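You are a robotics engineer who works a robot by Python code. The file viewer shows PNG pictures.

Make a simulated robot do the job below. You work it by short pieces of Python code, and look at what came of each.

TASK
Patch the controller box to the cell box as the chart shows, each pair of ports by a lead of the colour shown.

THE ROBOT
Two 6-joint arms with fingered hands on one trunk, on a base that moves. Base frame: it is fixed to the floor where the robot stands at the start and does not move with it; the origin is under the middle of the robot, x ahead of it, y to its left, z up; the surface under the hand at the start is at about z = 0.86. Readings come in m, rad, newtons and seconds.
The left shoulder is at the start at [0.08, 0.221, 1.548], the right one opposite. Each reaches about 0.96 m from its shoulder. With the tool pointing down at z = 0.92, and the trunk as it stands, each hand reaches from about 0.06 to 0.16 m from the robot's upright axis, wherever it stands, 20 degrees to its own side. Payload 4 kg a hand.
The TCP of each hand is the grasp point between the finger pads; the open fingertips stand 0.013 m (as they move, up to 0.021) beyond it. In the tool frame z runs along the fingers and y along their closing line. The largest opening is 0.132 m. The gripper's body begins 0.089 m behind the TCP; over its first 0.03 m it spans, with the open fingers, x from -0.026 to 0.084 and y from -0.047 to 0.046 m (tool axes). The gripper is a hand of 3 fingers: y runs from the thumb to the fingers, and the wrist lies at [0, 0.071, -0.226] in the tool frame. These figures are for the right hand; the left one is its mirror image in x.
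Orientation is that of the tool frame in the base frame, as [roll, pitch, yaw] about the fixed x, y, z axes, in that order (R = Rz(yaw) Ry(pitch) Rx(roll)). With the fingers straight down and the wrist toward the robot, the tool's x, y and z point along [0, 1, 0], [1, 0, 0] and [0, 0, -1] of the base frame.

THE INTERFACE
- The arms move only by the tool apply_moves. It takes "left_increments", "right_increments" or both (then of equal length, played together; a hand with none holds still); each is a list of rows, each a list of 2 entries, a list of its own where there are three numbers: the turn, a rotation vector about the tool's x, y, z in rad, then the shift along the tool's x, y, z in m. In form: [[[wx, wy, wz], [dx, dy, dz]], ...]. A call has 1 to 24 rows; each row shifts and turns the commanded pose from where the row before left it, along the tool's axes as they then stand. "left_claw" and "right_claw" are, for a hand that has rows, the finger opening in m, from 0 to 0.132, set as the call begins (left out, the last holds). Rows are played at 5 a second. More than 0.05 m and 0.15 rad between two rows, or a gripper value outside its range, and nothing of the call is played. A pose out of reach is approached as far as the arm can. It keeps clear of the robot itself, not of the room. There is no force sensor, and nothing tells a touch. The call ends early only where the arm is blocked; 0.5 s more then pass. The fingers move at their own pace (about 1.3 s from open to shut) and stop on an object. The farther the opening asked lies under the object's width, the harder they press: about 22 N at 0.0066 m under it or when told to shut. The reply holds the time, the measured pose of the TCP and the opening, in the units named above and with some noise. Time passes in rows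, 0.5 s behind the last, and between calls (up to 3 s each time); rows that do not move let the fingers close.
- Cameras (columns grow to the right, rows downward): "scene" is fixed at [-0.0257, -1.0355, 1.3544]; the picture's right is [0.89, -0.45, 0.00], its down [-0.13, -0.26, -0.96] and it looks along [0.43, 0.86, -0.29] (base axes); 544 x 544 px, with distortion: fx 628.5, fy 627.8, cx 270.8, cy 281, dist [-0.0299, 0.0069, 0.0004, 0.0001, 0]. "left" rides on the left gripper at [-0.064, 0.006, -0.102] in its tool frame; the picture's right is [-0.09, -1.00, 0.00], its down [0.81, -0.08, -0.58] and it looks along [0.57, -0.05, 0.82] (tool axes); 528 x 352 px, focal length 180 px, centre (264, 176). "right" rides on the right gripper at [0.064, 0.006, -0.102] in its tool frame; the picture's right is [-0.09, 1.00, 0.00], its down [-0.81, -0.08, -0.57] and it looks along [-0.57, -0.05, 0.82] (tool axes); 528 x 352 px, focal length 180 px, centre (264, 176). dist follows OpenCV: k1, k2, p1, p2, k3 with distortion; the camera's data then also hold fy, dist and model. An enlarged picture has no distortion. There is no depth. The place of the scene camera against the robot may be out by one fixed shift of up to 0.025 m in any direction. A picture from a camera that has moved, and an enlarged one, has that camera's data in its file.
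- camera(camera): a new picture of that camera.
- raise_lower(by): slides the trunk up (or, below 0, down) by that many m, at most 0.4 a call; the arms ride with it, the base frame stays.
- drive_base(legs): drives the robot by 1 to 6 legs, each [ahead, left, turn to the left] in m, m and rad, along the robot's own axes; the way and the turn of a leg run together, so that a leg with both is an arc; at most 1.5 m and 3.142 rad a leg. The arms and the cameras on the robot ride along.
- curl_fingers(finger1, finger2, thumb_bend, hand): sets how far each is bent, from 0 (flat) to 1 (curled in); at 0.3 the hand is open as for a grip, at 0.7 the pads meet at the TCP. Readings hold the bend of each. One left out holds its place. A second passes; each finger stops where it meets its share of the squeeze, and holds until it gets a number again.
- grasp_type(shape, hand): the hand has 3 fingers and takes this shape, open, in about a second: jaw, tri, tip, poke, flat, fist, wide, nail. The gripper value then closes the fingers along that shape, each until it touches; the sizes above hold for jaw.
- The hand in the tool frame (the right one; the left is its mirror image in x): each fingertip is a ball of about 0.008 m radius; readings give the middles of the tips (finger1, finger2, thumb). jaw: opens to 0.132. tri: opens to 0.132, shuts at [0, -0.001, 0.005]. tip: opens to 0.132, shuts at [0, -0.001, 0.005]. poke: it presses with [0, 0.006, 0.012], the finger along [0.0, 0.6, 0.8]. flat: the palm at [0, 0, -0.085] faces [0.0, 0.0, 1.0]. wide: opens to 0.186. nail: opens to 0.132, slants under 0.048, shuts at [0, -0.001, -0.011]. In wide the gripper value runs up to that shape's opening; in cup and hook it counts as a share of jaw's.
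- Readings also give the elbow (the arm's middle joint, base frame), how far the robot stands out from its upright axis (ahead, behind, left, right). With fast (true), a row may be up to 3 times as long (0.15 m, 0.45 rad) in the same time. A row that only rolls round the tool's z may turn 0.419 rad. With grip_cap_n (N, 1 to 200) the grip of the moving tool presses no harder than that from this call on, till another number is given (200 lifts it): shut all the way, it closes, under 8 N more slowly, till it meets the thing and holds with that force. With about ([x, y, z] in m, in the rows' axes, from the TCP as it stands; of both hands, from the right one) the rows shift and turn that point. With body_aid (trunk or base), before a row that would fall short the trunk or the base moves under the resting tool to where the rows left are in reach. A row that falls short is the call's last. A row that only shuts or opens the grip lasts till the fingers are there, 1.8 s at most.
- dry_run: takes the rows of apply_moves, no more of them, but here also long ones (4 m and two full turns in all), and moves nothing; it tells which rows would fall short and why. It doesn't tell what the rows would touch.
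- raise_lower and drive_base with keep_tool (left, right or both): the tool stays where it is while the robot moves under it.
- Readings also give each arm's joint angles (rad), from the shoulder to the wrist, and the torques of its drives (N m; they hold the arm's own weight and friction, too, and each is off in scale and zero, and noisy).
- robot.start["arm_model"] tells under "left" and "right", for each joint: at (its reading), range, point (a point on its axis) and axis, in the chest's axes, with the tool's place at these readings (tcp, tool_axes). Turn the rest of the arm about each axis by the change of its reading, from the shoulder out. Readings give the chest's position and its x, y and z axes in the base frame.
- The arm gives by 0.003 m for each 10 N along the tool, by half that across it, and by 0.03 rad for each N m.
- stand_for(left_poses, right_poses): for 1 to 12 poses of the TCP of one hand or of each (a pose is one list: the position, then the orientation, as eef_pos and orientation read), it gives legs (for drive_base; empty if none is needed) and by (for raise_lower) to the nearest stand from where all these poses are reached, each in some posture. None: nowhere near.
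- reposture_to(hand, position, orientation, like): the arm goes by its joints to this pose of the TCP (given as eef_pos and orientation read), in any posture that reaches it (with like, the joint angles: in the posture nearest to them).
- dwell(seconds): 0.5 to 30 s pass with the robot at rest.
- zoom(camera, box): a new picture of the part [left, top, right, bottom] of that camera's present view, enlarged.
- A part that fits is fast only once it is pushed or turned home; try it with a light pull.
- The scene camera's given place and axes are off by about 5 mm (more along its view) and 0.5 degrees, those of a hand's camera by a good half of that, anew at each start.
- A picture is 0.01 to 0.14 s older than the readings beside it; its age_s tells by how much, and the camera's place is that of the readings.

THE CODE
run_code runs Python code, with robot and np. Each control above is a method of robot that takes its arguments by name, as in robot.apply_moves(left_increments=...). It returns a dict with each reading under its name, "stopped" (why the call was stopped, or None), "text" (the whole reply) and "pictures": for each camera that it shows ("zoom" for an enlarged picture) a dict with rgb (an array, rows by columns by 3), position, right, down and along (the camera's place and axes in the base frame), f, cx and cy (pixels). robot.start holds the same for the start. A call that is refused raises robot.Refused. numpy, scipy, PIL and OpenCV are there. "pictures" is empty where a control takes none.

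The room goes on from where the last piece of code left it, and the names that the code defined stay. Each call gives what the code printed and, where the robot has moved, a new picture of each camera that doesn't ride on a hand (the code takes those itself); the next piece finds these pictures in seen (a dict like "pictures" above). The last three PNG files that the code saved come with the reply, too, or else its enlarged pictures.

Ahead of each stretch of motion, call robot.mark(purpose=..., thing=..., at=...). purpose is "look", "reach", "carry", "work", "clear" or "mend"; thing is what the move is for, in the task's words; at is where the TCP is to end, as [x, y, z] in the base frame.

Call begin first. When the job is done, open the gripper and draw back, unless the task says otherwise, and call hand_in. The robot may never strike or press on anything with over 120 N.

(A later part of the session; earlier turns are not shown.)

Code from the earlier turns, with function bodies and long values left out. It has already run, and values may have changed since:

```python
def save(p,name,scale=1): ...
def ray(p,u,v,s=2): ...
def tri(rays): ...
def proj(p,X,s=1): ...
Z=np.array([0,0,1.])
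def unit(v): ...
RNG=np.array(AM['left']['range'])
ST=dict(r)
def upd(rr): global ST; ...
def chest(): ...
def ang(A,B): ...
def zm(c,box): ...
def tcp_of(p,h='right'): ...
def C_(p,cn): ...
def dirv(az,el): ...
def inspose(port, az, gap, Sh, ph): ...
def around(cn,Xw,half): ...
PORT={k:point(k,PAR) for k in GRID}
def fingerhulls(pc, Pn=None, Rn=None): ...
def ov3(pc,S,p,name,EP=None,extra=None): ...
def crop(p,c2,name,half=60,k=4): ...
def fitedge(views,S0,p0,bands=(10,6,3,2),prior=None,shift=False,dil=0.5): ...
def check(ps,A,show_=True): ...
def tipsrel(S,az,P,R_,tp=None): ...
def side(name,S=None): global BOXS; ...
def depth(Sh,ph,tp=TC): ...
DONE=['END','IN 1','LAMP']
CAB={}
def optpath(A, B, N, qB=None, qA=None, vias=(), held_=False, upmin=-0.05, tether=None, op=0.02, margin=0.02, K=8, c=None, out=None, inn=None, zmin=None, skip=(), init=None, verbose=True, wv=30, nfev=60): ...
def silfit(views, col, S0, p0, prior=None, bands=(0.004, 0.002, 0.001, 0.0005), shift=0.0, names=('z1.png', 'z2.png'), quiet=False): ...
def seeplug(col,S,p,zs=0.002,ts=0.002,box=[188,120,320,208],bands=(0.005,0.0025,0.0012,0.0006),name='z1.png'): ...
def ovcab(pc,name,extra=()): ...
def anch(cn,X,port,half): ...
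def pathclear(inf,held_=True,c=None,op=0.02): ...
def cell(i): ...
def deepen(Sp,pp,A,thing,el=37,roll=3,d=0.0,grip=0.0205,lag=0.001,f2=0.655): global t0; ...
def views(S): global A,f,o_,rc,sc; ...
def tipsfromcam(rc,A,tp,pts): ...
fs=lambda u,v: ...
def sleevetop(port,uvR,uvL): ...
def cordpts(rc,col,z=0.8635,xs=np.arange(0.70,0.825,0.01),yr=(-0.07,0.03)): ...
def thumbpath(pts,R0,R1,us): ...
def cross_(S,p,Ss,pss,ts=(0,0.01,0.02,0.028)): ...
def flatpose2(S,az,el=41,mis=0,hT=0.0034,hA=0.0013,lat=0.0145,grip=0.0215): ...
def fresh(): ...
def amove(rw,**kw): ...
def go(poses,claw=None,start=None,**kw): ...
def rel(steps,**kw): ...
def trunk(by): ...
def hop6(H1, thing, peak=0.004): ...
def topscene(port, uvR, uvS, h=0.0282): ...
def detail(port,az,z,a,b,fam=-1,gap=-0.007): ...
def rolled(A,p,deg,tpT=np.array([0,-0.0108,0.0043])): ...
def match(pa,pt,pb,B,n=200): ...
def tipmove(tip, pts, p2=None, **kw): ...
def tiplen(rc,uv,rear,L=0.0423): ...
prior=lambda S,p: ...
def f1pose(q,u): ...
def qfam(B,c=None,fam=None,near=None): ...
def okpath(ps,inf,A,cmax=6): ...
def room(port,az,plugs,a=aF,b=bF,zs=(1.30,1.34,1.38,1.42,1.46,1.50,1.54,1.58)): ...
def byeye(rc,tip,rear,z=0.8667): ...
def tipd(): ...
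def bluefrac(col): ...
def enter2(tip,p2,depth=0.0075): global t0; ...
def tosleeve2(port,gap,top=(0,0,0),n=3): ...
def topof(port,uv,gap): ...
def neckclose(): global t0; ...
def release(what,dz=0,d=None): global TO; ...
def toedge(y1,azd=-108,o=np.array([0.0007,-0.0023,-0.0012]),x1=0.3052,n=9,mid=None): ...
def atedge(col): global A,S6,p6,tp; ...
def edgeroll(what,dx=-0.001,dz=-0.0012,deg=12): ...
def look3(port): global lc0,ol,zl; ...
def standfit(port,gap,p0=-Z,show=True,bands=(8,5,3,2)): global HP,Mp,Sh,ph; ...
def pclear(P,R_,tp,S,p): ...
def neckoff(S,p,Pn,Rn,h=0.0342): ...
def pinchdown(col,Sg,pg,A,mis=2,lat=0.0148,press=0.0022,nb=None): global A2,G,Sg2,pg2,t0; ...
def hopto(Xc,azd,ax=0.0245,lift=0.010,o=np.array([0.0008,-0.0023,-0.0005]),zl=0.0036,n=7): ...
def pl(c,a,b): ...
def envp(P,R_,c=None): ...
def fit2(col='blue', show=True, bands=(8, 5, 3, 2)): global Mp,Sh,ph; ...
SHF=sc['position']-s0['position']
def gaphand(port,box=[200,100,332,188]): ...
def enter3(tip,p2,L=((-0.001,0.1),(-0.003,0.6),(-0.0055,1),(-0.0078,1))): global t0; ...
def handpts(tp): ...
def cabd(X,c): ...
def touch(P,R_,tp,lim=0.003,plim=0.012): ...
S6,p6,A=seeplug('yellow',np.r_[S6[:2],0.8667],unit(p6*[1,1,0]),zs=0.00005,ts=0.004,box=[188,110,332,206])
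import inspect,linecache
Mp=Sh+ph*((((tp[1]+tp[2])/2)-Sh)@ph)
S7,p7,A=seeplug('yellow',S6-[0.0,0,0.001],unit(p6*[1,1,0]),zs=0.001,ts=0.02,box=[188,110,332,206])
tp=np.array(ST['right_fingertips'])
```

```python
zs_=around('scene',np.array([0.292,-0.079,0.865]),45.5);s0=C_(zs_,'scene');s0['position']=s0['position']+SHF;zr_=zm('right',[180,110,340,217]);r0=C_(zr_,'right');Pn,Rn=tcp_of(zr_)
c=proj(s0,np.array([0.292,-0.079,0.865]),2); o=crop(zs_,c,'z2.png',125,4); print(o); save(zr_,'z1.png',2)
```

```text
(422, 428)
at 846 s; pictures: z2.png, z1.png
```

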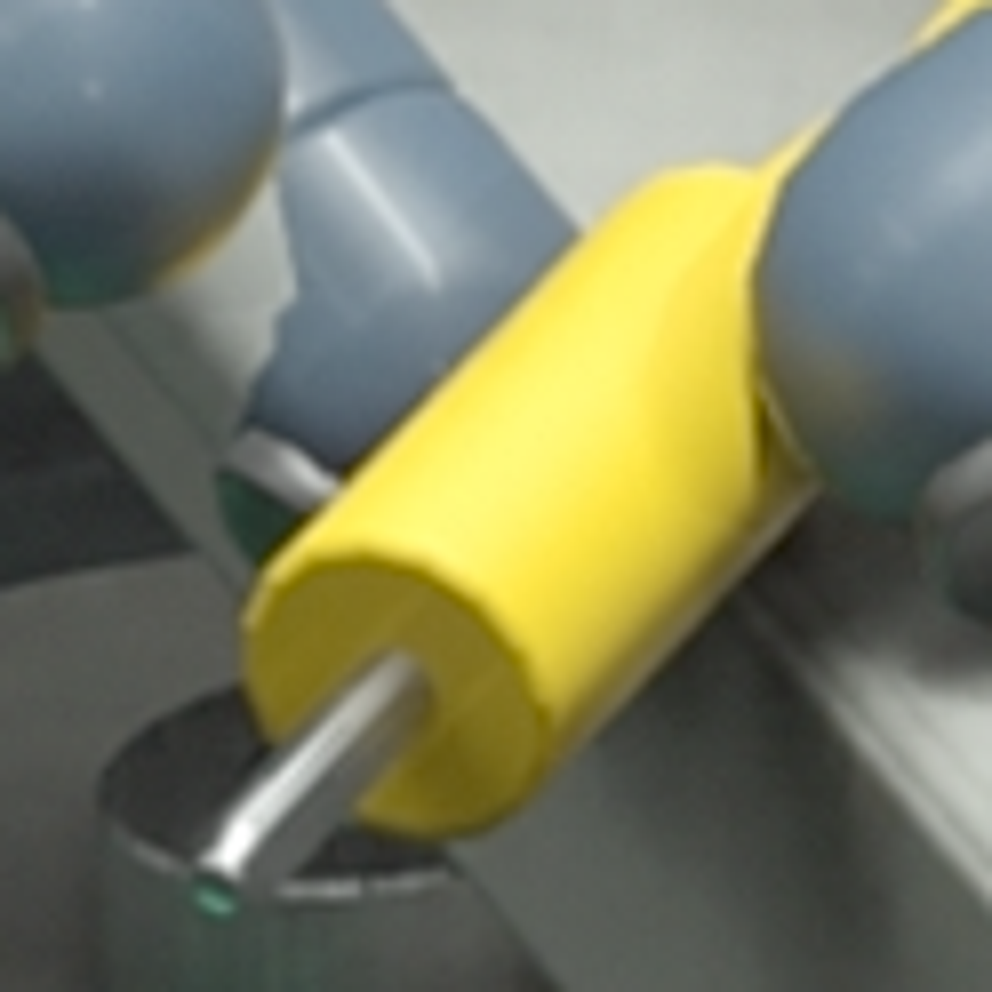

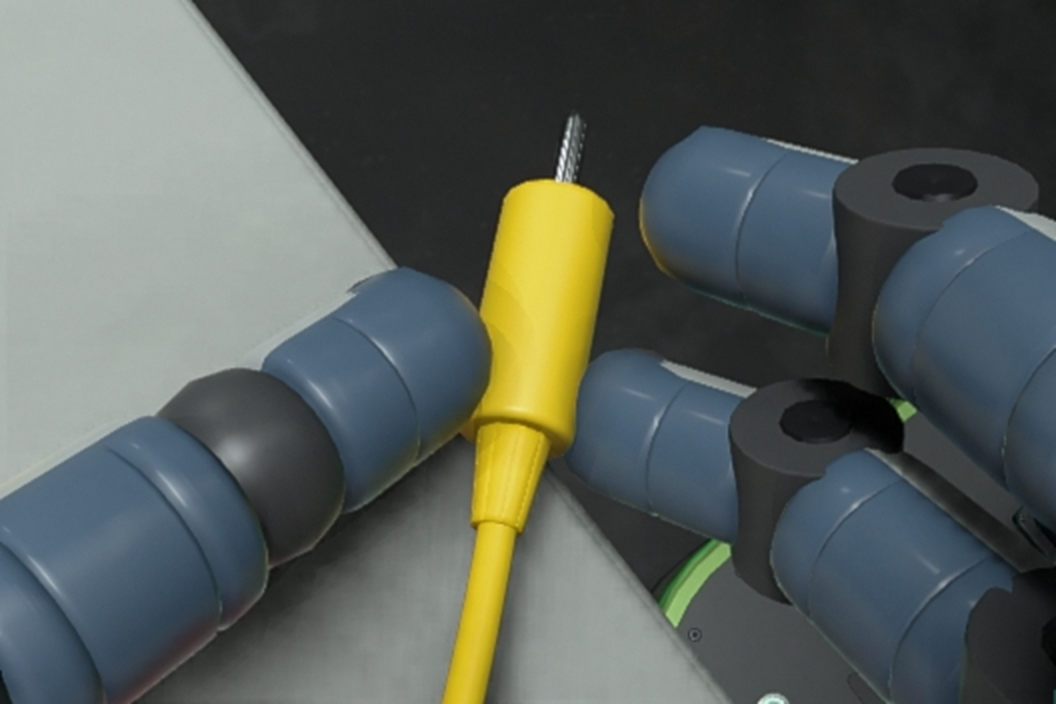

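```python
n1=unit(np.cross(ray(s0,422+400/4,428+692/4)[1],ray(s0,422+700/4,428+381/4)[1]));n2=unit(np.cross(ray(r0,550,250)[1],ray(r0,499,525)[1]));p=unit(np.cross(n1,n2));p*=-np.sign(p[0]);print('az',np.degrees(np.arctan2(p[1],p[0])),'tilt',np.degrees(np.arcsin(p[2])))
tw,er=tri([ray(r0,575,112),ray(s0,422+205/4,428+900/4)]);print('tip',tw,er)
S2,p2,EP,e,sh,pq=fitedge([(r0,fingerhulls(r0,Pn,Rn),1)],tw-p*0.0141,p,bands=(10,6,3,2),prior=lambda S_,p_:(p_-p)/0.0005);print(S2,p2,e,sh)
def edgedist(S,p): n=unit(np.cross(p,[0,1,0]));n*=np.sign(n[2]);return (S-[0.3017,0,0.8606])@n
for S_ in (tw-p*0.0141,S2): print(S_,'edge dist %.1f'%(edgedist(S_,p)*1e3),depth(Rn.T@(S_-Pn),Rn.T@p,tp),[round(np.linalg.norm(np.cross(Pn+Rn@t-S_,p))*1e3,1) for t in tp],(tp[2]-tp[1])@(Rn.T@p)*1e3)
ov3(pq[0],S2,p2,'z1.png',EP[0])
```

```text
az -136.8129837891281 tilt -4.321980237642745
tip [ 0.2733 -0.0982  0.8619] [np.float64(0.0009765141656582758), np.float64(0.0009765141656581659)]
[ 0.2825 -0.0882  0.8646] [-0.727  -0.6825 -0.0754] 0.346292248544564 [-0.0003 -0.     -0.1853]
[ 0.2835 -0.0885  0.863 ] edge dist 4.2 (2.1952907658698546, 22.18499413146364, 34.81053812395903) [np.float64(24.9), np.float64(13.8), np.float64(12.7)] 1.1739359137332446
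[ 0.2825 -0.0882  0.8646] edge dist 5.9 (0.38769423322972885, 22.625012142985824, 34.81053812395903) [np.float64(23.0), np.float64(13.1), np.float64(13.0)] 1.1739359137332446
at 846 s; pictures: z1.png
```

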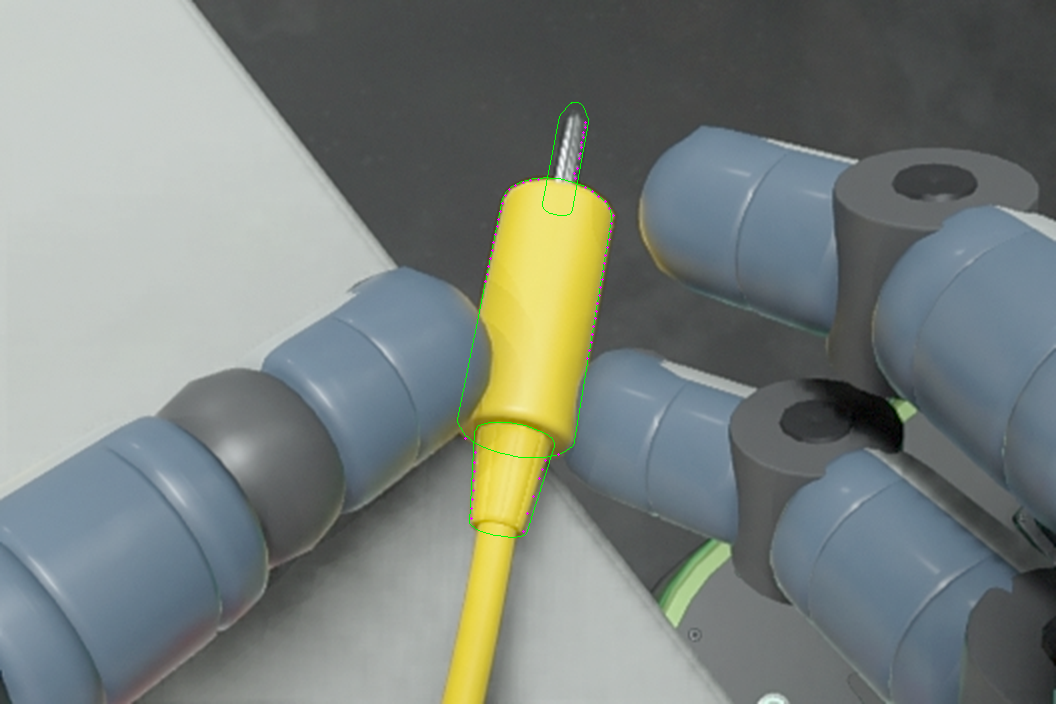

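```python
Sh,ph=Rn.T@(S2-Pn),Rn.T@p2;r=upd(robot.curl_fingers(finger2=0.73,hand='right'));print(r['right_bend'],r['right_fingertips'],tipd())
```

```text
[0.62, 0.68, 0.7] [[0.012, 0.0214, 0.0057], [-0.0118, 0.0121, 0.0038], [-0.0002, -0.0091, 0.0069]] 24.364112953276177
at 848 s; pictures: scene
```

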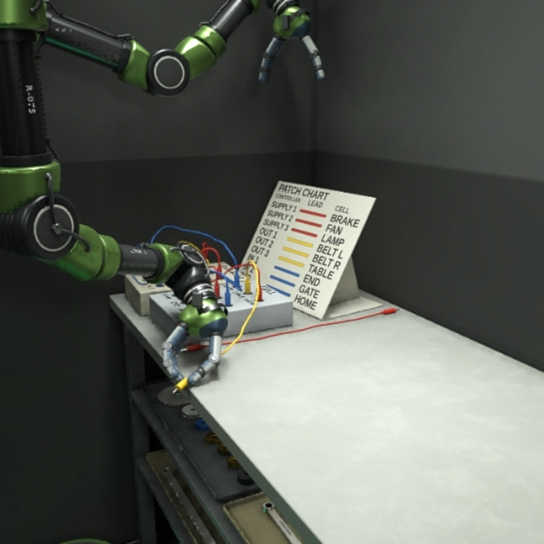

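```python
tp=np.array(ST['right_fingertips']);zs_=around('scene',np.array([0.292,-0.079,0.865]),45.5);s0=C_(zs_,'scene');s0['position']=s0['position']+SHF;zr_=zm('right',[180,110,340,217]);r0=C_(zr_,'right');Pn,Rn=tcp_of(zr_)
c=proj(s0,np.array([0.292,-0.079,0.865]),2);o=crop(zs_,c,'z2.png',125,4);print(o)
S2,p2,EP,e,sh,pq=fitedge([(r0,fingerhulls(r0,Pn,Rn),1)],Pn+Rn@Sh,Rn@ph,bands=(10,6,3,2),prior=lambda S_,p_:[(p_[2]-p[2])/0.003]);print(S2,p2,e,sh,'edge dist %.1f'%(edgedist(S2,p2)*1e3),depth(Rn.T@(S2-Pn),Rn.T@p2,tp),[round(np.linalg.norm(np.cross(Pn+Rn@t-S2,p2))*1e3,1) for t in tp]);ov3(pq[0],S2,p2,'z1.png',EP[0])
```

```text
(422, 428)
[ 0.2819 -0.0918  0.8583] [-0.7376 -0.671  -0.0754] 0.5710383045727199 [-0.      0.      0.0381] edge dist -0.3 (6.760735262275377, 27.703969696829766, 35.08352516319954) [np.float64(28.7), np.float64(13.8), np.float64(13.9)]
at 848 s; pictures: z2.png, z1.png
```

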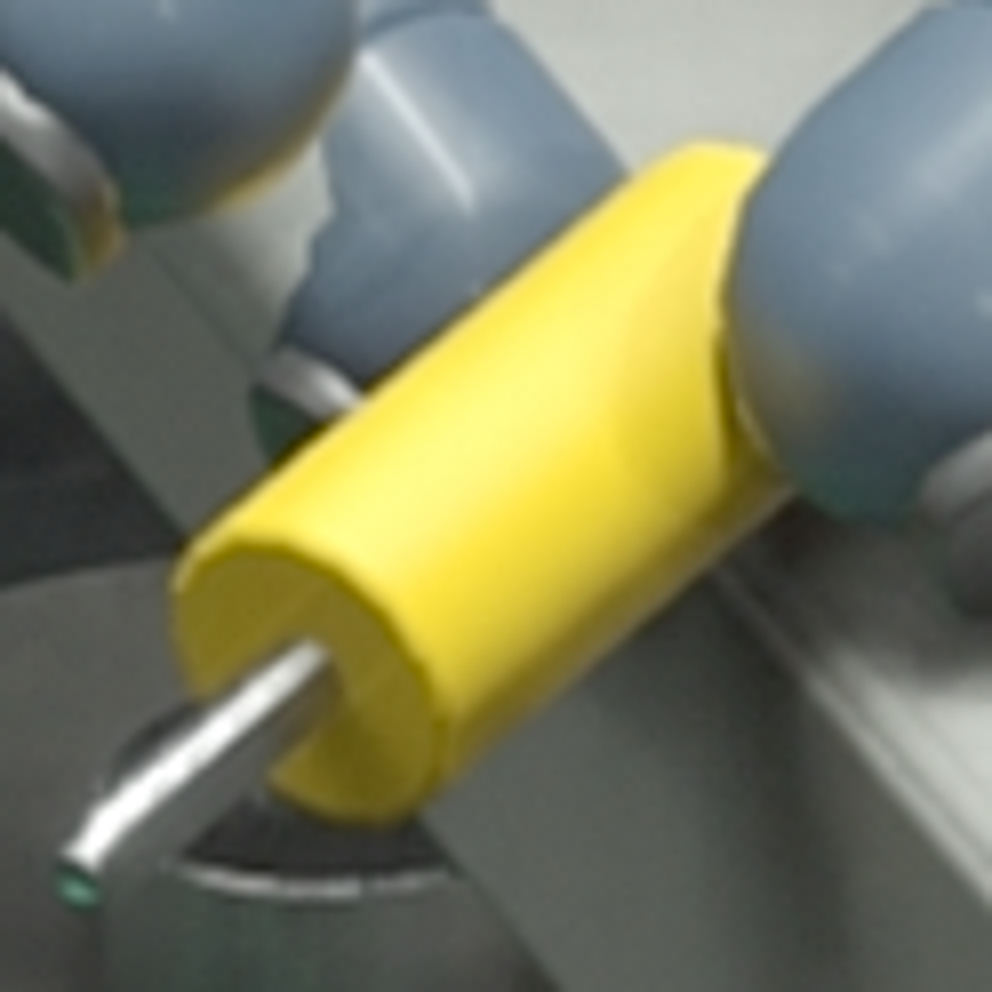

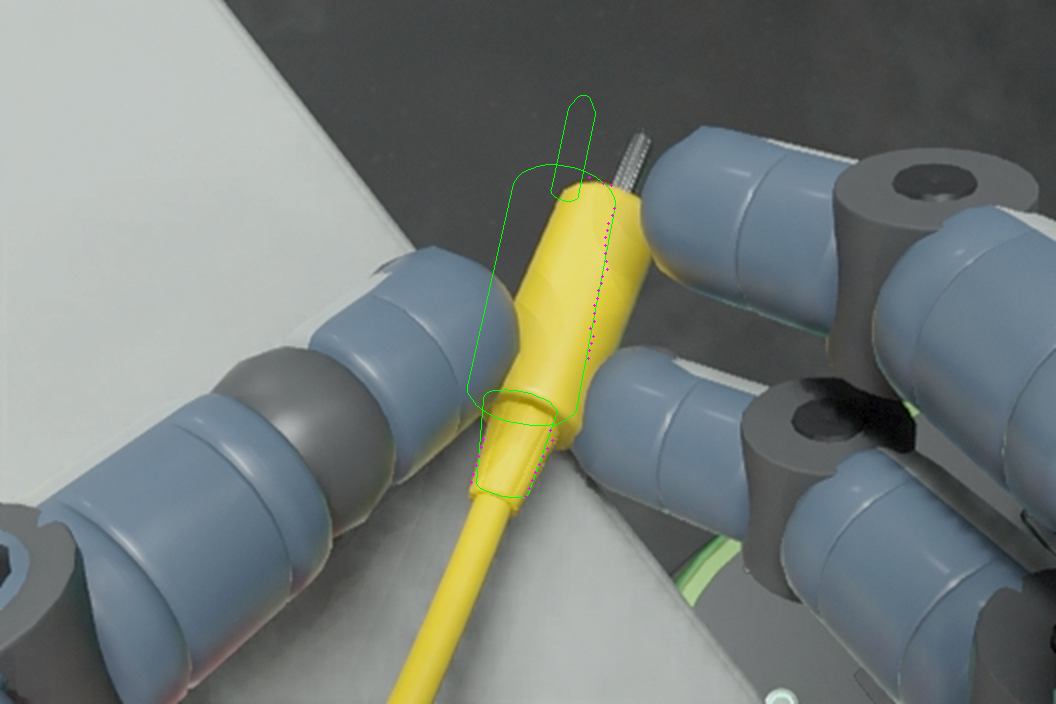

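```python
def twoline(s0,a,b,r0,c,d):
    n1=unit(np.cross(ray(s0,*a)[1],ray(s0,*b)[1]));n2=unit(np.cross(ray(r0,*c)[1],ray(r0,*d)[1]));p=unit(np.cross(n1,n2));p*=np.sign(p@(ray(r0,*c)[1]-ray(r0,*d)[1]));print('az %.1f tilt %.1f'%(np.degrees(np.arctan2(p[1],p[0])),np.degrees(np.arcsin(p[2]))));return p
p=twoline(s0,(422+310/4,428+682/4),(422+710/4,428+342/4),r0,(643,135),(494,505))
tw,er=tri([ray(r0,644,132),ray(s0,422+68/4,428+888/4)]);print('tip',tw,er)
S2,p2,EP,e,sh,pq=fitedge([(r0,fingerhulls(r0,Pn,Rn),1)],tw-p*0.0141+Z*0.001,p,bands=(10,6,3,2),prior=lambda S_,p_:[(p_[2]-p[2])/0.001]);print(S2,p2,e,sh,'edge dist %.1f'%(edgedist(S2,p2)*1e3),depth(Rn.T@(S2-Pn),Rn.T@p2,tp),[round(np.linalg.norm(np.cross(Pn+Rn@t-S2,p2))*1e3,1) for t in tp],(tp[2]-tp[1])@(Rn.T@p2)*1e3,tipd(),tp);ov3(pq[0],S2,p2,'z1.png',EP[0])
```

```text
az -147.0 tilt -8.8
tip [ 0.2704 -0.0923  0.8604] [np.float64(0.0005790424987992725), np.float64(0.0005790424987992455)]
[ 0.2789 -0.0862  0.8584] [-0.8391 -0.5218 -0.1536] 0.36078701301392524 [-0.0001  0.0001 -0.0063] edge dist 2.0 (4.372168268593686, 27.01756835361741, 33.99434053507838) [np.float64(25.9), np.float64(12.0), np.float64(13.9)] -0.9473441960299813 24.364112953276177 [[ 0.012   0.0214  0.0057]
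 [-0.0118  0.0121  0.0038]
 [-0.0002 -0.0091  0.0069]]
at 848 s; pictures: z1.png
```

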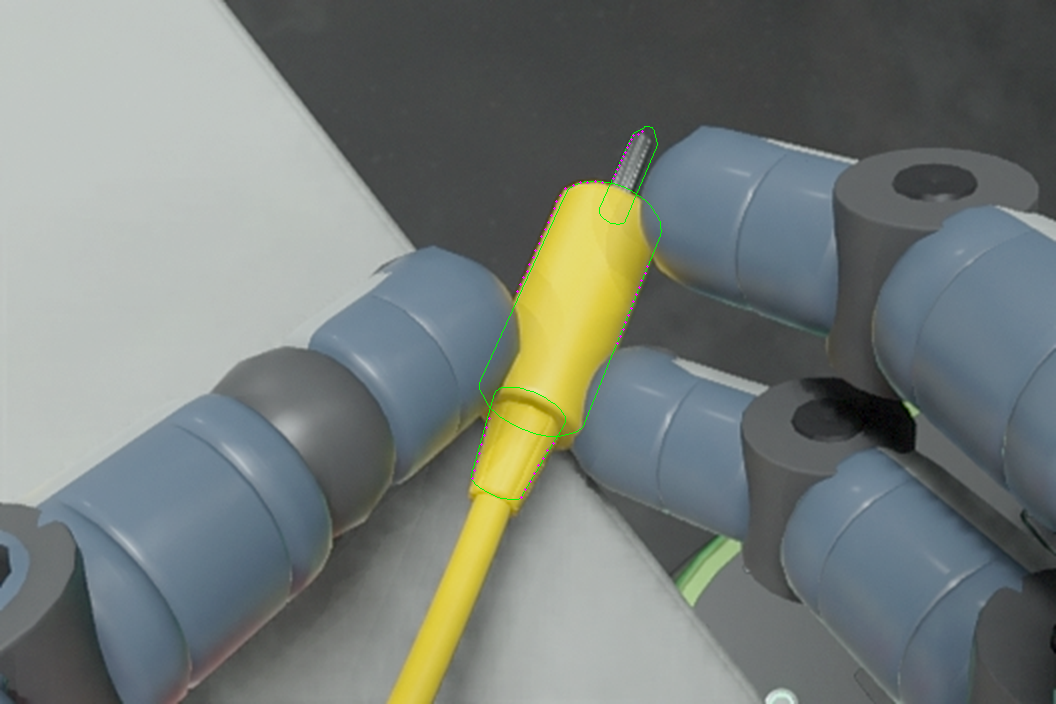

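```python
for ed,wd in((0.006,0.0001),(0.005,0.003)):
    S0=S2+unit(r0['position']-S2)*0.005
    S4,p4=silfit([(r0,fingerhulls(r0,Pn,Rn))],'yellow',S0,p,prior=lambda S_,p_:[(p_[2]-p[2])/0.004*0.3,(edgedist(S_,p_)-ed)/wd*0.3],bands=(0.004,0.002,0.001,0.0006),names=('z1.png' if wd<0.001 else 'z2.png',))
    print(S4,p4,'edge dist %.1f'%(edgedist(S4,p4)*1e3),depth(Rn.T@(S4-Pn),Rn.T@p4,tp),[round(np.linalg.norm(np.cross(Pn+Rn@t-S4,p4))*1e3,1) for t in tp],(tp[2]-tp[1])@(Rn.T@p4)*1e3)
    if wd<0.001: S5,p5=S4,p4
print(np.round(Pn+tp@Rn.T,4))
```

```text
S [ 0.281  -0.0853  0.8626] az -146.7 tilt -9.2 misfit [0.208] shift [] bleed [1.]
[ 0.281  -0.0853  0.8626] [-0.8253 -0.5414 -0.1606] edge dist 5.9 (0.41171418089595657, 24.138481494840622, 33.04817753461074) [np.float64(22.5), np.float64(11.5), np.float64(12.9)] -0.40001063103111545
S [ 0.2789 -0.0869  0.8571] az -146.9 tilt -8.9 misfit [0.426] shift [] bleed [2.5]
[ 0.2789 -0.0869  0.8571] [-0.8273 -0.54   -0.1548] edge dist 0.8 (5.571203826101265, 27.61952115673966, 33.41005055468842) [np.float64(27.2), np.float64(12.3), np.float64(14.5)] -0.4320981242229171
[[ 0.28   -0.0727  0.8835]
 [ 0.2947 -0.0626  0.8651]
 [ 0.3077 -0.0829  0.869 ]]
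at 848 s; pictures: z1.png, z2.png
```

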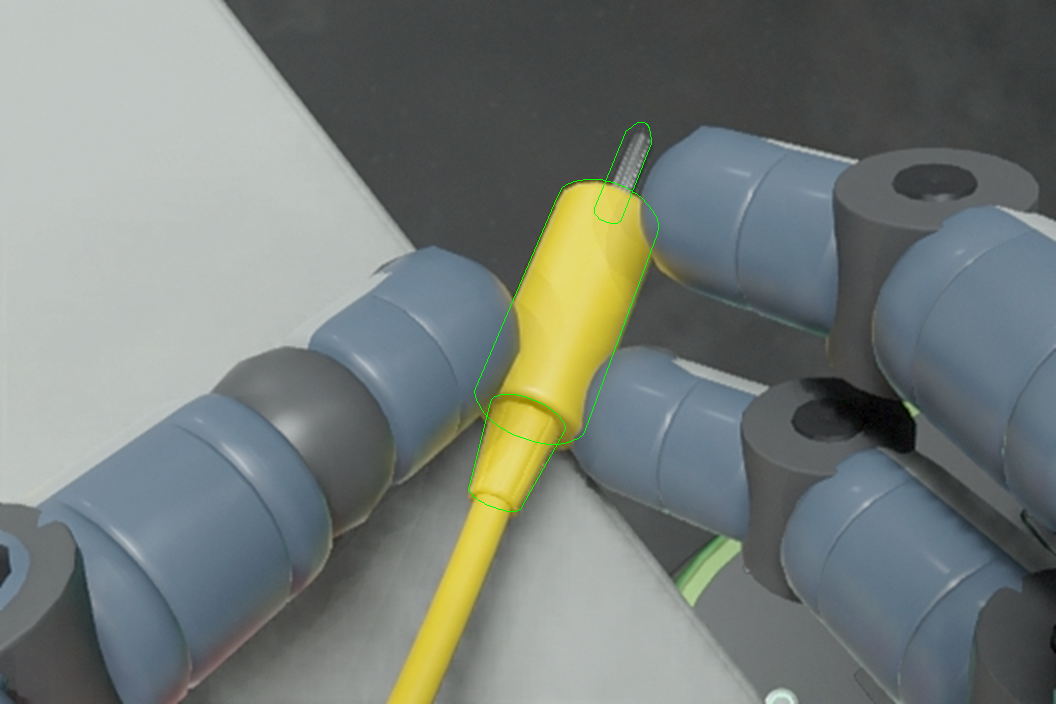

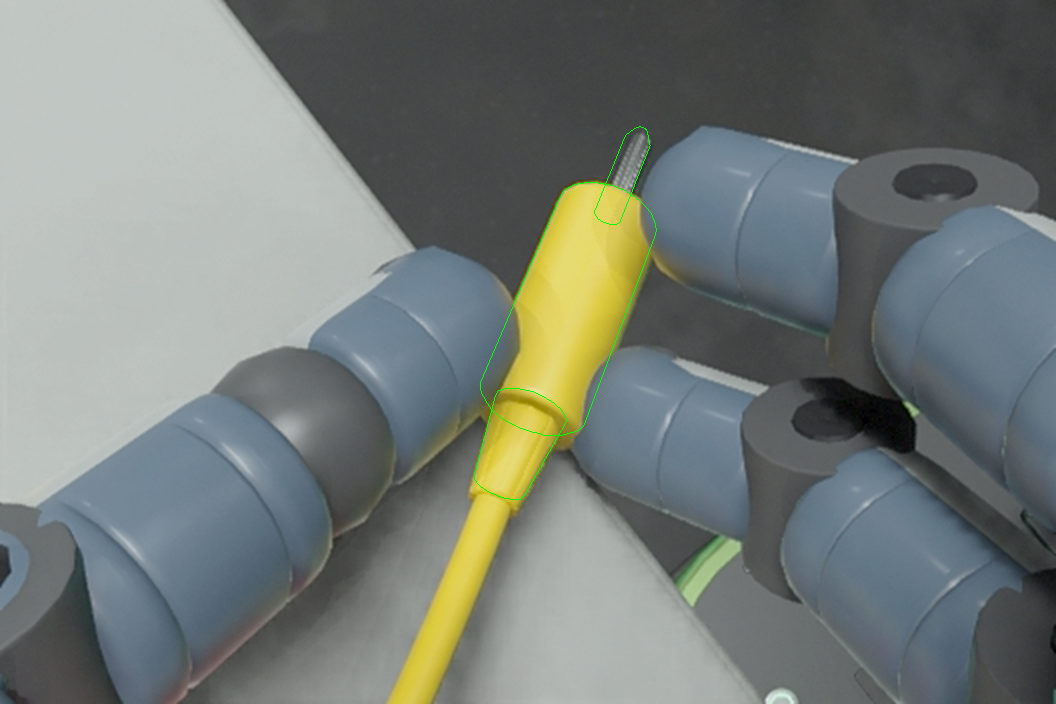

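```python
Sh,ph=Rn.T@(S5-Pn),Rn.T@p5; Mp=Sh+ph*((((tp[1]+tp[2])/2)-Sh)@ph)
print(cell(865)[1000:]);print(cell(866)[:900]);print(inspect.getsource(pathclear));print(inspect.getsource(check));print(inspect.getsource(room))
print({k:np.round(v,3).tolist() for k,v in PORT.items()})
for az in(-150,-135,-120,-105):
    print(room('OUT 3',az,list(DONE),zs=(1.38,1.42,1.46,1.5,1.54)));detail('OUT 3',az,1.5,Sh,ph,fam=-1);print(touch(*inspose('OUT 3',az,-0.007,Sh,ph),tp))
for az in(-90,-75,-60,-45,-33,-22,-10):
    detail('OUT 3',az,1.42,Sh,ph,fam=1);print(touch(*inspose('OUT 3',az,-0.007,Sh,ph),tp))
```

```text
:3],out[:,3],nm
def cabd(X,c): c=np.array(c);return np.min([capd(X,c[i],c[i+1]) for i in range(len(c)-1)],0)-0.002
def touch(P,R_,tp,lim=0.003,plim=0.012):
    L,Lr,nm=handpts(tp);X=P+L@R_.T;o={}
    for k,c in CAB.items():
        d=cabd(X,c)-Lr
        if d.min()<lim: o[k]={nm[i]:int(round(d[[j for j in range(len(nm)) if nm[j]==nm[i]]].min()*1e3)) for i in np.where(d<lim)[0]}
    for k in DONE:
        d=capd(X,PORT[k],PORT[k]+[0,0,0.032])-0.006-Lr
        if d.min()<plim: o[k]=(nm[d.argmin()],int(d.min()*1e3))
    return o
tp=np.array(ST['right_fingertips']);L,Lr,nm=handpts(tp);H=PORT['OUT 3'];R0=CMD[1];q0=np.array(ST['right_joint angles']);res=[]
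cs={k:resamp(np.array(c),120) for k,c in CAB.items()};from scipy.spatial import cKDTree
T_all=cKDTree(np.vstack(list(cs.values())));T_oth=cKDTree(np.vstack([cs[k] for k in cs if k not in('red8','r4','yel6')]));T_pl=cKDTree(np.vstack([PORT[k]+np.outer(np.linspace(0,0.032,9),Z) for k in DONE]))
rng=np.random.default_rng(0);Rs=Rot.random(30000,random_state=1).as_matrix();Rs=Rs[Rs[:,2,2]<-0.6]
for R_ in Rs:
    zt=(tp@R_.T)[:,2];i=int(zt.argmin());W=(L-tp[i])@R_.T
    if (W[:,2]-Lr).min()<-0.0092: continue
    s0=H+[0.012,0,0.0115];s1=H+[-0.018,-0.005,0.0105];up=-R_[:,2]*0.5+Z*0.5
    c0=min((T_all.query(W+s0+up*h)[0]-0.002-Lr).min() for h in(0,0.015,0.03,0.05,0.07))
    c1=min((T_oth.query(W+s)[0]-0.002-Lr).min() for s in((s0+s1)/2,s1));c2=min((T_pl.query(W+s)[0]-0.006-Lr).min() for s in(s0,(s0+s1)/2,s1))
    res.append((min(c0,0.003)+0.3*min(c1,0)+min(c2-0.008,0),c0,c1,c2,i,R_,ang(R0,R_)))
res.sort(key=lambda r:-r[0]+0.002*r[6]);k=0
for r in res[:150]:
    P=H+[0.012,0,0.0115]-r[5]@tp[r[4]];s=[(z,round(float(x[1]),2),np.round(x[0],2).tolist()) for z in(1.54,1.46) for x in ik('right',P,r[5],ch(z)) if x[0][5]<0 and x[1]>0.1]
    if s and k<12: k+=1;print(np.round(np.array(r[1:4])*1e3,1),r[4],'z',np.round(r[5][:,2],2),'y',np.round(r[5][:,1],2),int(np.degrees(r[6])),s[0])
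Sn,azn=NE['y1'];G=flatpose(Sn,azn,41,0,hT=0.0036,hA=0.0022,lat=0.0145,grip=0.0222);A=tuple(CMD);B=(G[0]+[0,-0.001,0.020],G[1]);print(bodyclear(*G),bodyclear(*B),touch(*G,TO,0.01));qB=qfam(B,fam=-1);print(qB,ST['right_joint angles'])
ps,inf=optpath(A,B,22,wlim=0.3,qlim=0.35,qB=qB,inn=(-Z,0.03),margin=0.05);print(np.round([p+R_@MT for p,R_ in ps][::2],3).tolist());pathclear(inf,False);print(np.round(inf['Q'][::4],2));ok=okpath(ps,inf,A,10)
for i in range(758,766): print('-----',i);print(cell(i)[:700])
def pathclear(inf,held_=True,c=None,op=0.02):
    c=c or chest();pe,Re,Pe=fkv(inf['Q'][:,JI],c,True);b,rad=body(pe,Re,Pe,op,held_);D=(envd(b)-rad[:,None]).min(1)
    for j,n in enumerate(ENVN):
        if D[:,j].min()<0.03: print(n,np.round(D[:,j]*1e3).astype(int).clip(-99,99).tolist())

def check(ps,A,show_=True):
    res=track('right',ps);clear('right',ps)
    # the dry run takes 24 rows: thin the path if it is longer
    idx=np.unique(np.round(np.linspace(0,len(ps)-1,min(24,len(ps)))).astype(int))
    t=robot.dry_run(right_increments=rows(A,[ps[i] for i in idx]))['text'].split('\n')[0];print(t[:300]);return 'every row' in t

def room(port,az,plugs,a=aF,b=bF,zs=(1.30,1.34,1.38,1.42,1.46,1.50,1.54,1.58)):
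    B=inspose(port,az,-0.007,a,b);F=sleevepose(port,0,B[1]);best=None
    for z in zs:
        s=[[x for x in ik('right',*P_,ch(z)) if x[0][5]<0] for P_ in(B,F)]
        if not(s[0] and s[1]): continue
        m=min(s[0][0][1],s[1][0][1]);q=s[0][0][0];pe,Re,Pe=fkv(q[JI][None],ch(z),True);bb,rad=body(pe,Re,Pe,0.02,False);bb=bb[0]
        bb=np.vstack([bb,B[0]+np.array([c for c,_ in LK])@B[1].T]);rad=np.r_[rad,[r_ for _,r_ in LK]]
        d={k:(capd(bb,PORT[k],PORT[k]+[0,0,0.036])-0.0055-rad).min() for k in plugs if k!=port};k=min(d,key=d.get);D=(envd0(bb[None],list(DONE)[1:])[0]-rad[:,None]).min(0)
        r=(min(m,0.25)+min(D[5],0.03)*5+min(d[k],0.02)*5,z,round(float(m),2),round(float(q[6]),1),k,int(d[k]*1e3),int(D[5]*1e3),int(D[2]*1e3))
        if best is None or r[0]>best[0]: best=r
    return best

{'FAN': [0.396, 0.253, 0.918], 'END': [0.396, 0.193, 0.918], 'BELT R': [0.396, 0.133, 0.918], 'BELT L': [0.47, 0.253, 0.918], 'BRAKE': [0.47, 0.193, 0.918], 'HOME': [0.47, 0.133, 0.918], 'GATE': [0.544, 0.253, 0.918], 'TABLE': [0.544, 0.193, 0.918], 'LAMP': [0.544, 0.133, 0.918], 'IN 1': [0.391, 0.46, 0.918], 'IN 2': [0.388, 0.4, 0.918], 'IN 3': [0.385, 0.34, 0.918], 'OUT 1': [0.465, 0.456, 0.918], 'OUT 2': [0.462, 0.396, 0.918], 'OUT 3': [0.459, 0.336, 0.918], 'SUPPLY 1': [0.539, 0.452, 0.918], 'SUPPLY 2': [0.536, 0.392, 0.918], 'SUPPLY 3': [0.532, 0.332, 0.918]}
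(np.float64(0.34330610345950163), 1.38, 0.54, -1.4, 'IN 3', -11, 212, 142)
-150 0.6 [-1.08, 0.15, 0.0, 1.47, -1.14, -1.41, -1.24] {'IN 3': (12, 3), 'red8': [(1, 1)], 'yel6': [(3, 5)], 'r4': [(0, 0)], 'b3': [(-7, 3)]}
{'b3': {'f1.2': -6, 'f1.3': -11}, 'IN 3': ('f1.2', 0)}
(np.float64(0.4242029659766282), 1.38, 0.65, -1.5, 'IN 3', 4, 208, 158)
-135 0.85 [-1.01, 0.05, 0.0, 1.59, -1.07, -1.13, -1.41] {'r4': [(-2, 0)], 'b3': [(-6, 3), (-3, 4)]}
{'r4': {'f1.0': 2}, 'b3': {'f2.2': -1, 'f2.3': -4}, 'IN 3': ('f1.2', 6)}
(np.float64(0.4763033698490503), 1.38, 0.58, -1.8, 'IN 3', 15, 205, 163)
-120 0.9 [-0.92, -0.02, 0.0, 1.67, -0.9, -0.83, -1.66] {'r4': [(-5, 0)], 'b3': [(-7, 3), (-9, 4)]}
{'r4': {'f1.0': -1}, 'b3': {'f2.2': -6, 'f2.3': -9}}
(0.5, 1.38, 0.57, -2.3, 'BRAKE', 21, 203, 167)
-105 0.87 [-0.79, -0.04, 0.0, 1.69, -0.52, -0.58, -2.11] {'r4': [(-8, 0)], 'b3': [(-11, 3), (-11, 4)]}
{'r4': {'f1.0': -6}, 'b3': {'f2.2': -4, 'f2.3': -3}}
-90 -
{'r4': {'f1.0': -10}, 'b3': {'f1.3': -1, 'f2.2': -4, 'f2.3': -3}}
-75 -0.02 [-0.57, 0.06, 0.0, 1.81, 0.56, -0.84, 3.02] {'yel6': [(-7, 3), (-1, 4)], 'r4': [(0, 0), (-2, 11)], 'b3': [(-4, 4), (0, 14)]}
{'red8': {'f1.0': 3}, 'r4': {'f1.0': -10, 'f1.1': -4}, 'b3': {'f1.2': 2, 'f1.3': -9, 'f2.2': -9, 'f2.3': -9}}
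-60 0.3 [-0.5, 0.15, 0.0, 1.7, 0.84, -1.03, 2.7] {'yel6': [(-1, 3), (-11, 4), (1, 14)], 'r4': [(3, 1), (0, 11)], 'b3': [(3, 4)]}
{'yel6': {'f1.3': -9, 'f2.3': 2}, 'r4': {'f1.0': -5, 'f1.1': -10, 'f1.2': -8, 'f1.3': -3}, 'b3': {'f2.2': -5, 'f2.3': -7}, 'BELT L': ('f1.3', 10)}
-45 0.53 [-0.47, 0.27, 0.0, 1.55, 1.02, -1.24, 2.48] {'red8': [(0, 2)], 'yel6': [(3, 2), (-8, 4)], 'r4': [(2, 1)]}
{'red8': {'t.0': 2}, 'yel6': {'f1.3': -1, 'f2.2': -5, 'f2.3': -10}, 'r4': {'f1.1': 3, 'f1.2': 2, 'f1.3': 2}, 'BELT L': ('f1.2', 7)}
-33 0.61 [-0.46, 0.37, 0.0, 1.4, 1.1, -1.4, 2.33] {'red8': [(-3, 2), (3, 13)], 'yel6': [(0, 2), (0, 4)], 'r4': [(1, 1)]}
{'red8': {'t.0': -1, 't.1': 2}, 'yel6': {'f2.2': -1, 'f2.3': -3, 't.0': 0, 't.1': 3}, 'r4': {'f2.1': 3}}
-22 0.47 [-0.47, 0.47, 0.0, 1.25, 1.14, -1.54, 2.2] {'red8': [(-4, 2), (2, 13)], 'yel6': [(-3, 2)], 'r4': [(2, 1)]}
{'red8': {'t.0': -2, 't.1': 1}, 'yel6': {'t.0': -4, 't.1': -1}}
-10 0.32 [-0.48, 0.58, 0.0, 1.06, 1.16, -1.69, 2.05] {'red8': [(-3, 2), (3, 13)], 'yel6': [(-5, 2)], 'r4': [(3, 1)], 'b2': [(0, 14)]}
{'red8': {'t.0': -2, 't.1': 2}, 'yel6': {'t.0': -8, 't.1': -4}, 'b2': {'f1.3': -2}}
at 848 s; pictures: none, as the robot has not moved
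```

```python
H=PORT['OUT 3']
for k in('red8','r4','yel6','b3'):
    c=np.array(CAB[k]);d=np.linalg.norm((c-H)[:,:2],axis=1);print(k,np.round((c[d<0.075]-H)*1e3).astype(int).tolist())
def touchp(P,R_):
    o=touch(P,R_,tp,plim=0.006);S=P+R_@Sh;p_=R_@ph;X=S+np.outer([0.012,0.006,0,-0.007,-0.014,-0.021,-0.028,-0.036,-0.05,-0.065],p_);rr=np.array([0.0017,0.0017,0.006,0.006,0.006,0.006,0.006,0.003,0.002,0.002])
    for k,c in CAB.items():
        d=cabd(X,c)-rr
        if d.min()<0.002: o.setdefault(k,{})['plug%d'%d.argmin()]=int(round(d.min()*1e3))
    return o
for az in(-135,-125,-33,-42):
    print('lean',az)
    for dx,g in[(0.02,0.07),(0.02,0.05),(0.02,0.03),(0.02,0.016),(0.02,0.002),(0.008,0.002),(0,0.002),(-0.015,0.002),(0,-0.008)]:
        B=inspose('OUT 3',az,g,Sh,ph);print('  ',dx,g,touchp(B[0]+[dx,0,0],B[1]))
lct=anch('left',H+[0,0,0.02],'OUT 3',70);ovcab(lct,'z3.png')
```

```text
red8 [[74, -4, 42], [72, -1, 56], [68, 7, 67], [60, 19, 72], [49, 27, 69], [37, 33, 61], [26, 33, 51], [16, 30, 41], [8, 23, 31], [1, 15, 20], [-4, 5, 10], [-5, -8, 4], [-2, -23, 3], [3, -36, 5], [8, -50, 8], [15, -62, 12]]
r4 [[3, -75, 45], [-2, -63, 36], [-6, -51, 29], [-8, -38, 22], [-8, -24, 17], [-8, -10, 14], [-8, 5, 11], [-7, 19, 11], [-2, 33, 10], [4, 46, 8], [13, 58, 7], [24, 68, 6]]
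yel6 [[6, -75, 61], [-1, -65, 65], [-5, -53, 65], [-8, -40, 64], [-8, -28, 62], [-7, -15, 59], [-6, -3, 54], [-4, 8, 49], [1, 19, 44], [7, 29, 39], [15, 37, 34], [24, 45, 28], [33, 53, 24], [43, 60, 19]]
b3 [[-74, 3, 42], [-68, 1, 59], [-54, -9, 65], [-42, -23, 63], [-33, -39, 61], [-26, -57, 60]]
lean -135
   0.02 0.07 {}
   0.02 0.05 {}
   0.02 0.03 {'yel6': {'f1.0': -9}}
   0.02 0.016 {'yel6': {'f2.0': -3, 'f2.1': 0}, 'b3': {'f1.2': -6, 'f1.3': -4}}
   0.02 0.002 {'yel6': {'f2.0': -5, 'f2.1': -3}, 'r4': {'f1.0': 3}, 'b3': {'f1.2': -3, 'f1.3': -11}}
   0.008 0.002 {'yel6': {'f2.0': -3}, 'r4': {'f1.0': 2}, 'b3': {'f1.2': -2, 'f1.3': -4, 'f2.3': 2}}
   0 0.002 {'yel6': {'f2.0': 0, 'plug7': 0}, 'b3': {'f1.2': 0, 'f1.3': 0, 'f2.2': 0, 'f2.3': 0}, 'red8': {'plug2': 0}, 'r4': {'plug2': 1}}
   -0.015 0.002 {'yel6': {'t.0': -3, 't.1': -3}, 'b3': {'f1.1': 3, 'f1.2': 2, 'f2.2': -5, 'f2.3': 1}, 'IN 3': ('f1.1', 1), 'r4': {'plug2': 0}}
   0 -0.008 {'y5': {'f1.0': 3}, 'r4': {'f1.0': 2, 'plug3': 0}, 'b3': {'f2.2': 0, 'f2.3': -5}, 'red8': {'plug2': -3}}
lean -125
   0.02 0.07 {}
   0.02 0.05 {}
   0.02 0.03 {'yel6': {'f1.0': -8, 'f1.1': 1}, 'b3': {'f1.2': 1}}
   0.02 0.016 {'yel6': {'f2.0': -5, 'f2.1': -2}, 'b3': {'f1.2': -8, 'f1.3': -3}}
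   0.02 0.002 {'yel6': {'f2.0': -4, 'f2.1': -2}, 'r4': {'f1.0': 2}, 'b3': {'f1.2': -5, 'f1.3': -8, 'f2.3': 3}}
   0.008 0.002 {'yel6': {'f2.0': -2}, 'r4': {'f1.0': 1}, 'b3': {'f1.2': 0, 'f1.3': 0, 'f2.2': -4, 'f2.3': -5}}
   0 0.002 {'yel6': {'f2.0': 1, 'plug7': 0}, 'b3': {'f2.2': -8, 'f2.3': -6}, 'red8': {'plug2': 0}, 'r4': {'plug2': 1}}
   -0.015 0.002 {'yel6': {'t.0': -2, 't.1': -1}, 'b3': {'f2.1': 0, 'f2.2': -10, 'f2.3': 1}, 'r4': {'plug2': 0}}
   0 -0.008 {'r4': {'f1.0': 0, 'plug3': 0}, 'b3': {'f2.2': -5, 'f2.3': -11}, 'red8': {'plug2': -3}}
lean -33
   0.02 0.07 {}
   0.02 0.05 {}
   0.02 0.03 {}
   0.02 0.016 {}
   0.02 0.002 {'red8': {'t.1': -3}}
   0.008 0.002 {}
   0 0.002 {'yel6': {'f2.1': 3, 'f2.2': -3, 'f2.3': -2, 't.0': -1, 'plug7': 0}, 'red8': {'plug2': 0}, 'r4': {'plug2': 1}}
   -0.015 0.002 {'yel6': {'f1.2': 3, 'f1.3': 0, 'f2.2': -7, 'f2.3': -6, 't.0': -7, 't.1': 2}, 'r4': {'f1.0': 0, 'f1.1': -1, 'plug2': 0}}
   0 -0.008 {'red8': {'t.0': -1, 't.1': 1, 'plug2': -3}, 'yel6': {'f2.2': 0, 'f2.3': -2, 't.0': 0, 't.1': 2}, 'r4': {'f2.1': 2, 'plug3': 0}}
lean -42
   0.02 0.07 {}
   0.02 0.05 {}
   0.02 0.03 {}
   0.02 0.016 {}
   0.02 0.002 {'red8': {'t.1': -3}}
   0.008 0.002 {'yel6': {'f2.2': -4, 'f2.3': -3}}
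   0 0.002 {'yel6': {'f1.3': 2, 'f2.1': 1, 'f2.2': -11, 'f2.3': -8, 't.0': 1, 'plug7': 0}, 'red8': {'plug2': 0}, 'r4': {'plug2': 1}}
   -0.015 0.002 {'yel6': {'f1.2': -3, 'f1.3': -9, 'f2.2': 1, 'f2.3': 1, 't.0': -9, 't.1': 1}, 'r4': {'f1.0': -3, 'f1.1': -5, 'f1.2': -1, 'plug2': 0}, 'b3': {'f2.1': 1, 'f2.2': -4, 'f2.3': 0}}
   0 -0.008 {'red8': {'t.0': 1, 'plug2': -3}, 'yel6': {'f1.3': 3, 'f2.2': -4, 'f2.3': -10}, 'r4': {'f2.1': 2, 'plug3': 0}}
left ring 0.79
at 848 s; pictures: z3.png
```

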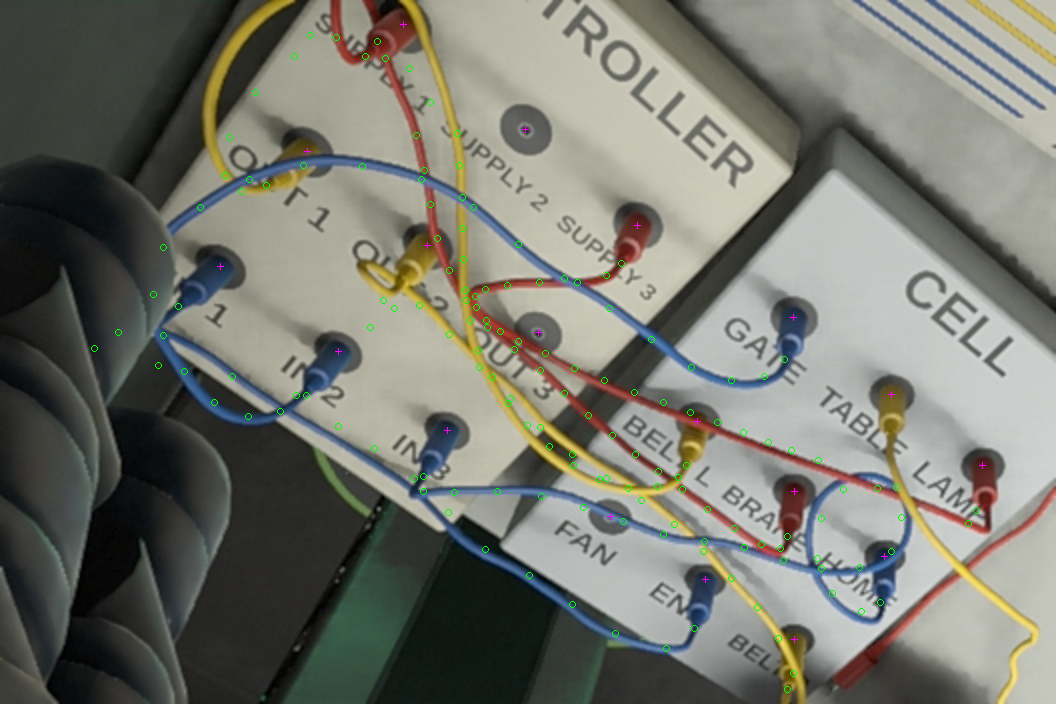

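```python
for z in(1.54,1.5,1.46,1.42): detail('OUT 3',-30,z,Sh,ph,fam=1)
print(np.round(CAB['b2'],3).tolist());print(RNG.round(2).tolist())
A=(Pn,Rn);cc=chest();B=inspose('OUT 3',-30,0.016,Sh,ph);B=(B[0]+[0.018,0.002,0],B[1]);qB=qfam(B,cc,1);print(qB,ST['right_joint angles'],np.degrees(ang(A[1],B[1])))
V=[[0.325,-0.055,0.96],[0.47,0.10,1.13],[0.485,0.315,1.05]]
for N,wl,ql in((34,0.138,0.2),):
    ps,inf=optpath(A,B,N,wlim=wl,qlim=ql,held_=True,vias=V,wv=20,upmin=-0.1,out=((0.1,0,1),0.02),inn=((0,0.1,-1),0.03),margin=0.03,c=cc,qB=qB,K=10)
    M=np.array([p+R_@Mp for p,R_ in ps]);print(np.round(M[::2],3).tolist());pathclear(inf,c=cc);print(np.round(inf['Q'][::3],2));print(np.round([R_@ph for p,R_ in ps][::2],2).tolist());print(np.round([R_[:,2] for p,R_ in ps][::2],2).tolist());print(sum(ang(a[1],b[1]) for a,b in zip([A]+ps,ps)))
```

```text
-30 0.72 [-0.46, 0.44, 0.0, 0.94, 1.19, -1.28, 1.94] {'red8': [(-3, 2), (3, 13)], 'yel6': [(-1, 2), (2, 4)], 'r4': [(1, 1)]}
-30 0.67 [-0.46, 0.4, 0.0, 1.11, 1.16, -1.34, 2.07] {'red8': [(-3, 2), (3, 13)], 'yel6': [(-1, 2), (2, 4)], 'r4': [(1, 1)]}
-30 0.62 [-0.46, 0.39, 0.0, 1.25, 1.13, -1.39, 2.19] {'red8': [(-3, 2), (3, 13)], 'yel6': [(-1, 2), (2, 4)], 'r4': [(1, 1)]}
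-30 0.57 [-0.46, 0.39, 0.0, 1.36, 1.12, -1.44, 2.29] {'red8': [(-3, 2), (3, 13)], 'yel6': [(-1, 2), (2, 4)], 'r4': [(1, 1)]}
[[0.387, 0.4, 0.959], [0.388, 0.404, 0.979], [0.39, 0.413, 0.997], [0.398, 0.425, 1.01], [0.41, 0.44, 1.018], [0.424, 0.451, 1.025], [0.442, 0.46, 1.03], [0.461, 0.466, 1.029], [0.48, 0.463, 1.023], [0.498, 0.456, 1.018], [0.514, 0.444, 1.015], [0.526, 0.429, 1.012], [0.535, 0.411, 1.01], [0.537, 0.391, 1.008], [0.536, 0.371, 1.009], [0.537, 0.351, 1.01], [0.538, 0.331, 1.009], [0.537, 0.311, 1.008], [0.535, 0.291, 1.004], [0.537, 0.273, 0.995], [0.54, 0.26, 0.98], [0.543, 0.254, 0.961]]
[[-1.87, 1.87], [-1.15, 2.16], [0.0, 0.0], [0.03, 2.57], [-2.86, 2.86], [-2.01, 2.01], [-3.0, 3.0]]
[-0.4481  0.4768  0.      0.9455  1.1763 -1.3138  1.9802] [-0.496, -0.108, 0.0, 1.388, -0.899, -1.653, -2.354] 139.7447291107751
{'cost': 6.55, 'pen': {'len': 0.25, 'rot': 0.31, 'q': 0.22, 'acc': 1.31, 'qacc': 0.6, 'lim': 0.18, 'wstep': 0.67, 'clear': 0.25, 'via0': 0.17, 'via1': 2.09, 'via2': 0.11, 'in': 0.05, 'up': 0.05, 'fw': 0.25}, 'clear': {'table': 0.026, 'cell': 0.038, 'plugs': 0.033, 'cables': 0.023}, 'wmax': 0.149, 'vmax': 0.046, 'upmin': -0.107, 'end': [0.34, -0.006]}
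[[0.307, -0.066, 0.89], [0.306, -0.059, 0.938], [0.278, -0.059, 0.896], [0.244, -0.04, 0.852], [0.22, -0.007, 0.819], [0.208, 0.035, 0.797], [0.206, 0.079, 0.794], [0.212, 0.119, 0.809], [0.226, 0.155, 0.839], [0.248, 0.185, 0.884], [0.276, 0.208, 0.941], [0.324, 0.212, 1.003], [0.391, 0.194, 1.056], [0.444, 0.187, 1.082], [0.471, 0.222, 1.081], [0.475, 0.288, 1.048], [0.475, 0.335, 0.986]]
table [-1, 20, 56, 68, 53, 32, 26, 29, 28, 32, 30, 29, 29, 29, 30, 31, 34, 30, 29, 30, 38, 62, 92, 99, 99, 99, 99, 99, 99, 99, 99, 99, 99, 88, 75]
ctrl [99, 99, 99, 99, 99, 99, 99, 99, 99, 99, 99, 99, 99, 99, 99, 99, 99, 99, 99, 99, 85, 69, 69, 90, 99, 99, 99, 99, 99, 99, 99, 93, 58, 29, 16]
plugs [4, 22, 64, 91, 89, 81, 76, 73, 72, 71, 70, 69, 68, 67, 67, 66, 68, 71, 78, 84, 73, 66, 51, 42, 33, 48, 62, 65, 67, 66, 49, 40, 33, 20, 22]
cables [8, 27, 71, 97, 95, 87, 81, 78, 77, 76, 74, 73, 72, 71, 70, 70, 71, 74, 81, 88, 78, 63, 49, 28, 27, 55, 67, 69, 69, 64, 57, 39, 23, 8, 2]
[[-0.48 -0.1   0.    1.37 -0.9  -1.64 -2.35]
 [-0.37 -0.12  0.    1.68 -0.83 -1.87 -2.33]
 [-0.28 -0.2   0.    1.61 -0.67 -1.86 -1.92]
 [-0.3  -0.26  0.    1.53 -0.42 -1.87 -1.41]
 [-0.38 -0.28  0.    1.48 -0.09 -1.86 -0.9 ]
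 [-0.47 -0.29  0.    1.54  0.25 -1.86 -0.4 ]
 [-0.52 -0.29  0.    1.69  0.55 -1.87  0.1 ]
 [-0.51 -0.27  0.    1.88  0.81 -1.86  0.62]
 [-0.37 -0.14  0.    2.01  0.98 -1.88  1.1 ]
 [-0.24  0.09  0.    1.91  1.09 -1.87  1.53]
 [-0.34  0.28  0.    1.59  1.1  -1.68  1.87]
 [-0.45  0.45  0.    1.05  1.14 -1.35  1.98]]
[[-0.85, -0.49, -0.19], [-0.92, -0.24, -0.31], [-0.92, -0.01, -0.39], [-0.86, 0.24, -0.45], [-0.72, 0.48, -0.5], [-0.54, 0.67, -0.51], [-0.33, 0.8, -0.51], [-0.1, 0.86, -0.5], [0.13, 0.86, -0.49], [0.33, 0.8, -0.5], [0.49, 0.7, -0.52], [0.61, 0.56, -0.56], [0.68, 0.39, -0.63], [0.62, 0.24, -0.74], [0.46, 0.15, -0.87], [0.29, 0.05, -0.96], [0.06, -0.0, -1.0]]
[[-0.52, -0.56, -0.65], [-0.57, -0.36, -0.74], [-0.57, -0.19, -0.8], [-0.54, -0.02, -0.84], [-0.46, 0.14, -0.88], [-0.36, 0.28, -0.89], [-0.25, 0.38, -0.89], [-0.15, 0.45, -0.88], [-0.05, 0.48, -0.88], [0.03, 0.49, -0.87], [0.09, 0.49, -0.87], [0.14, 0.47, -0.87], [0.17, 0.43, -0.89], [0.1, 0.39, -0.91], [-0.06, 0.37, -0.93], [-0.2, 0.34, -0.92], [-0.35, 0.37, -0.86]]
4.597838684074777
at 848 s; pictures: none, as the robot has not moved
```

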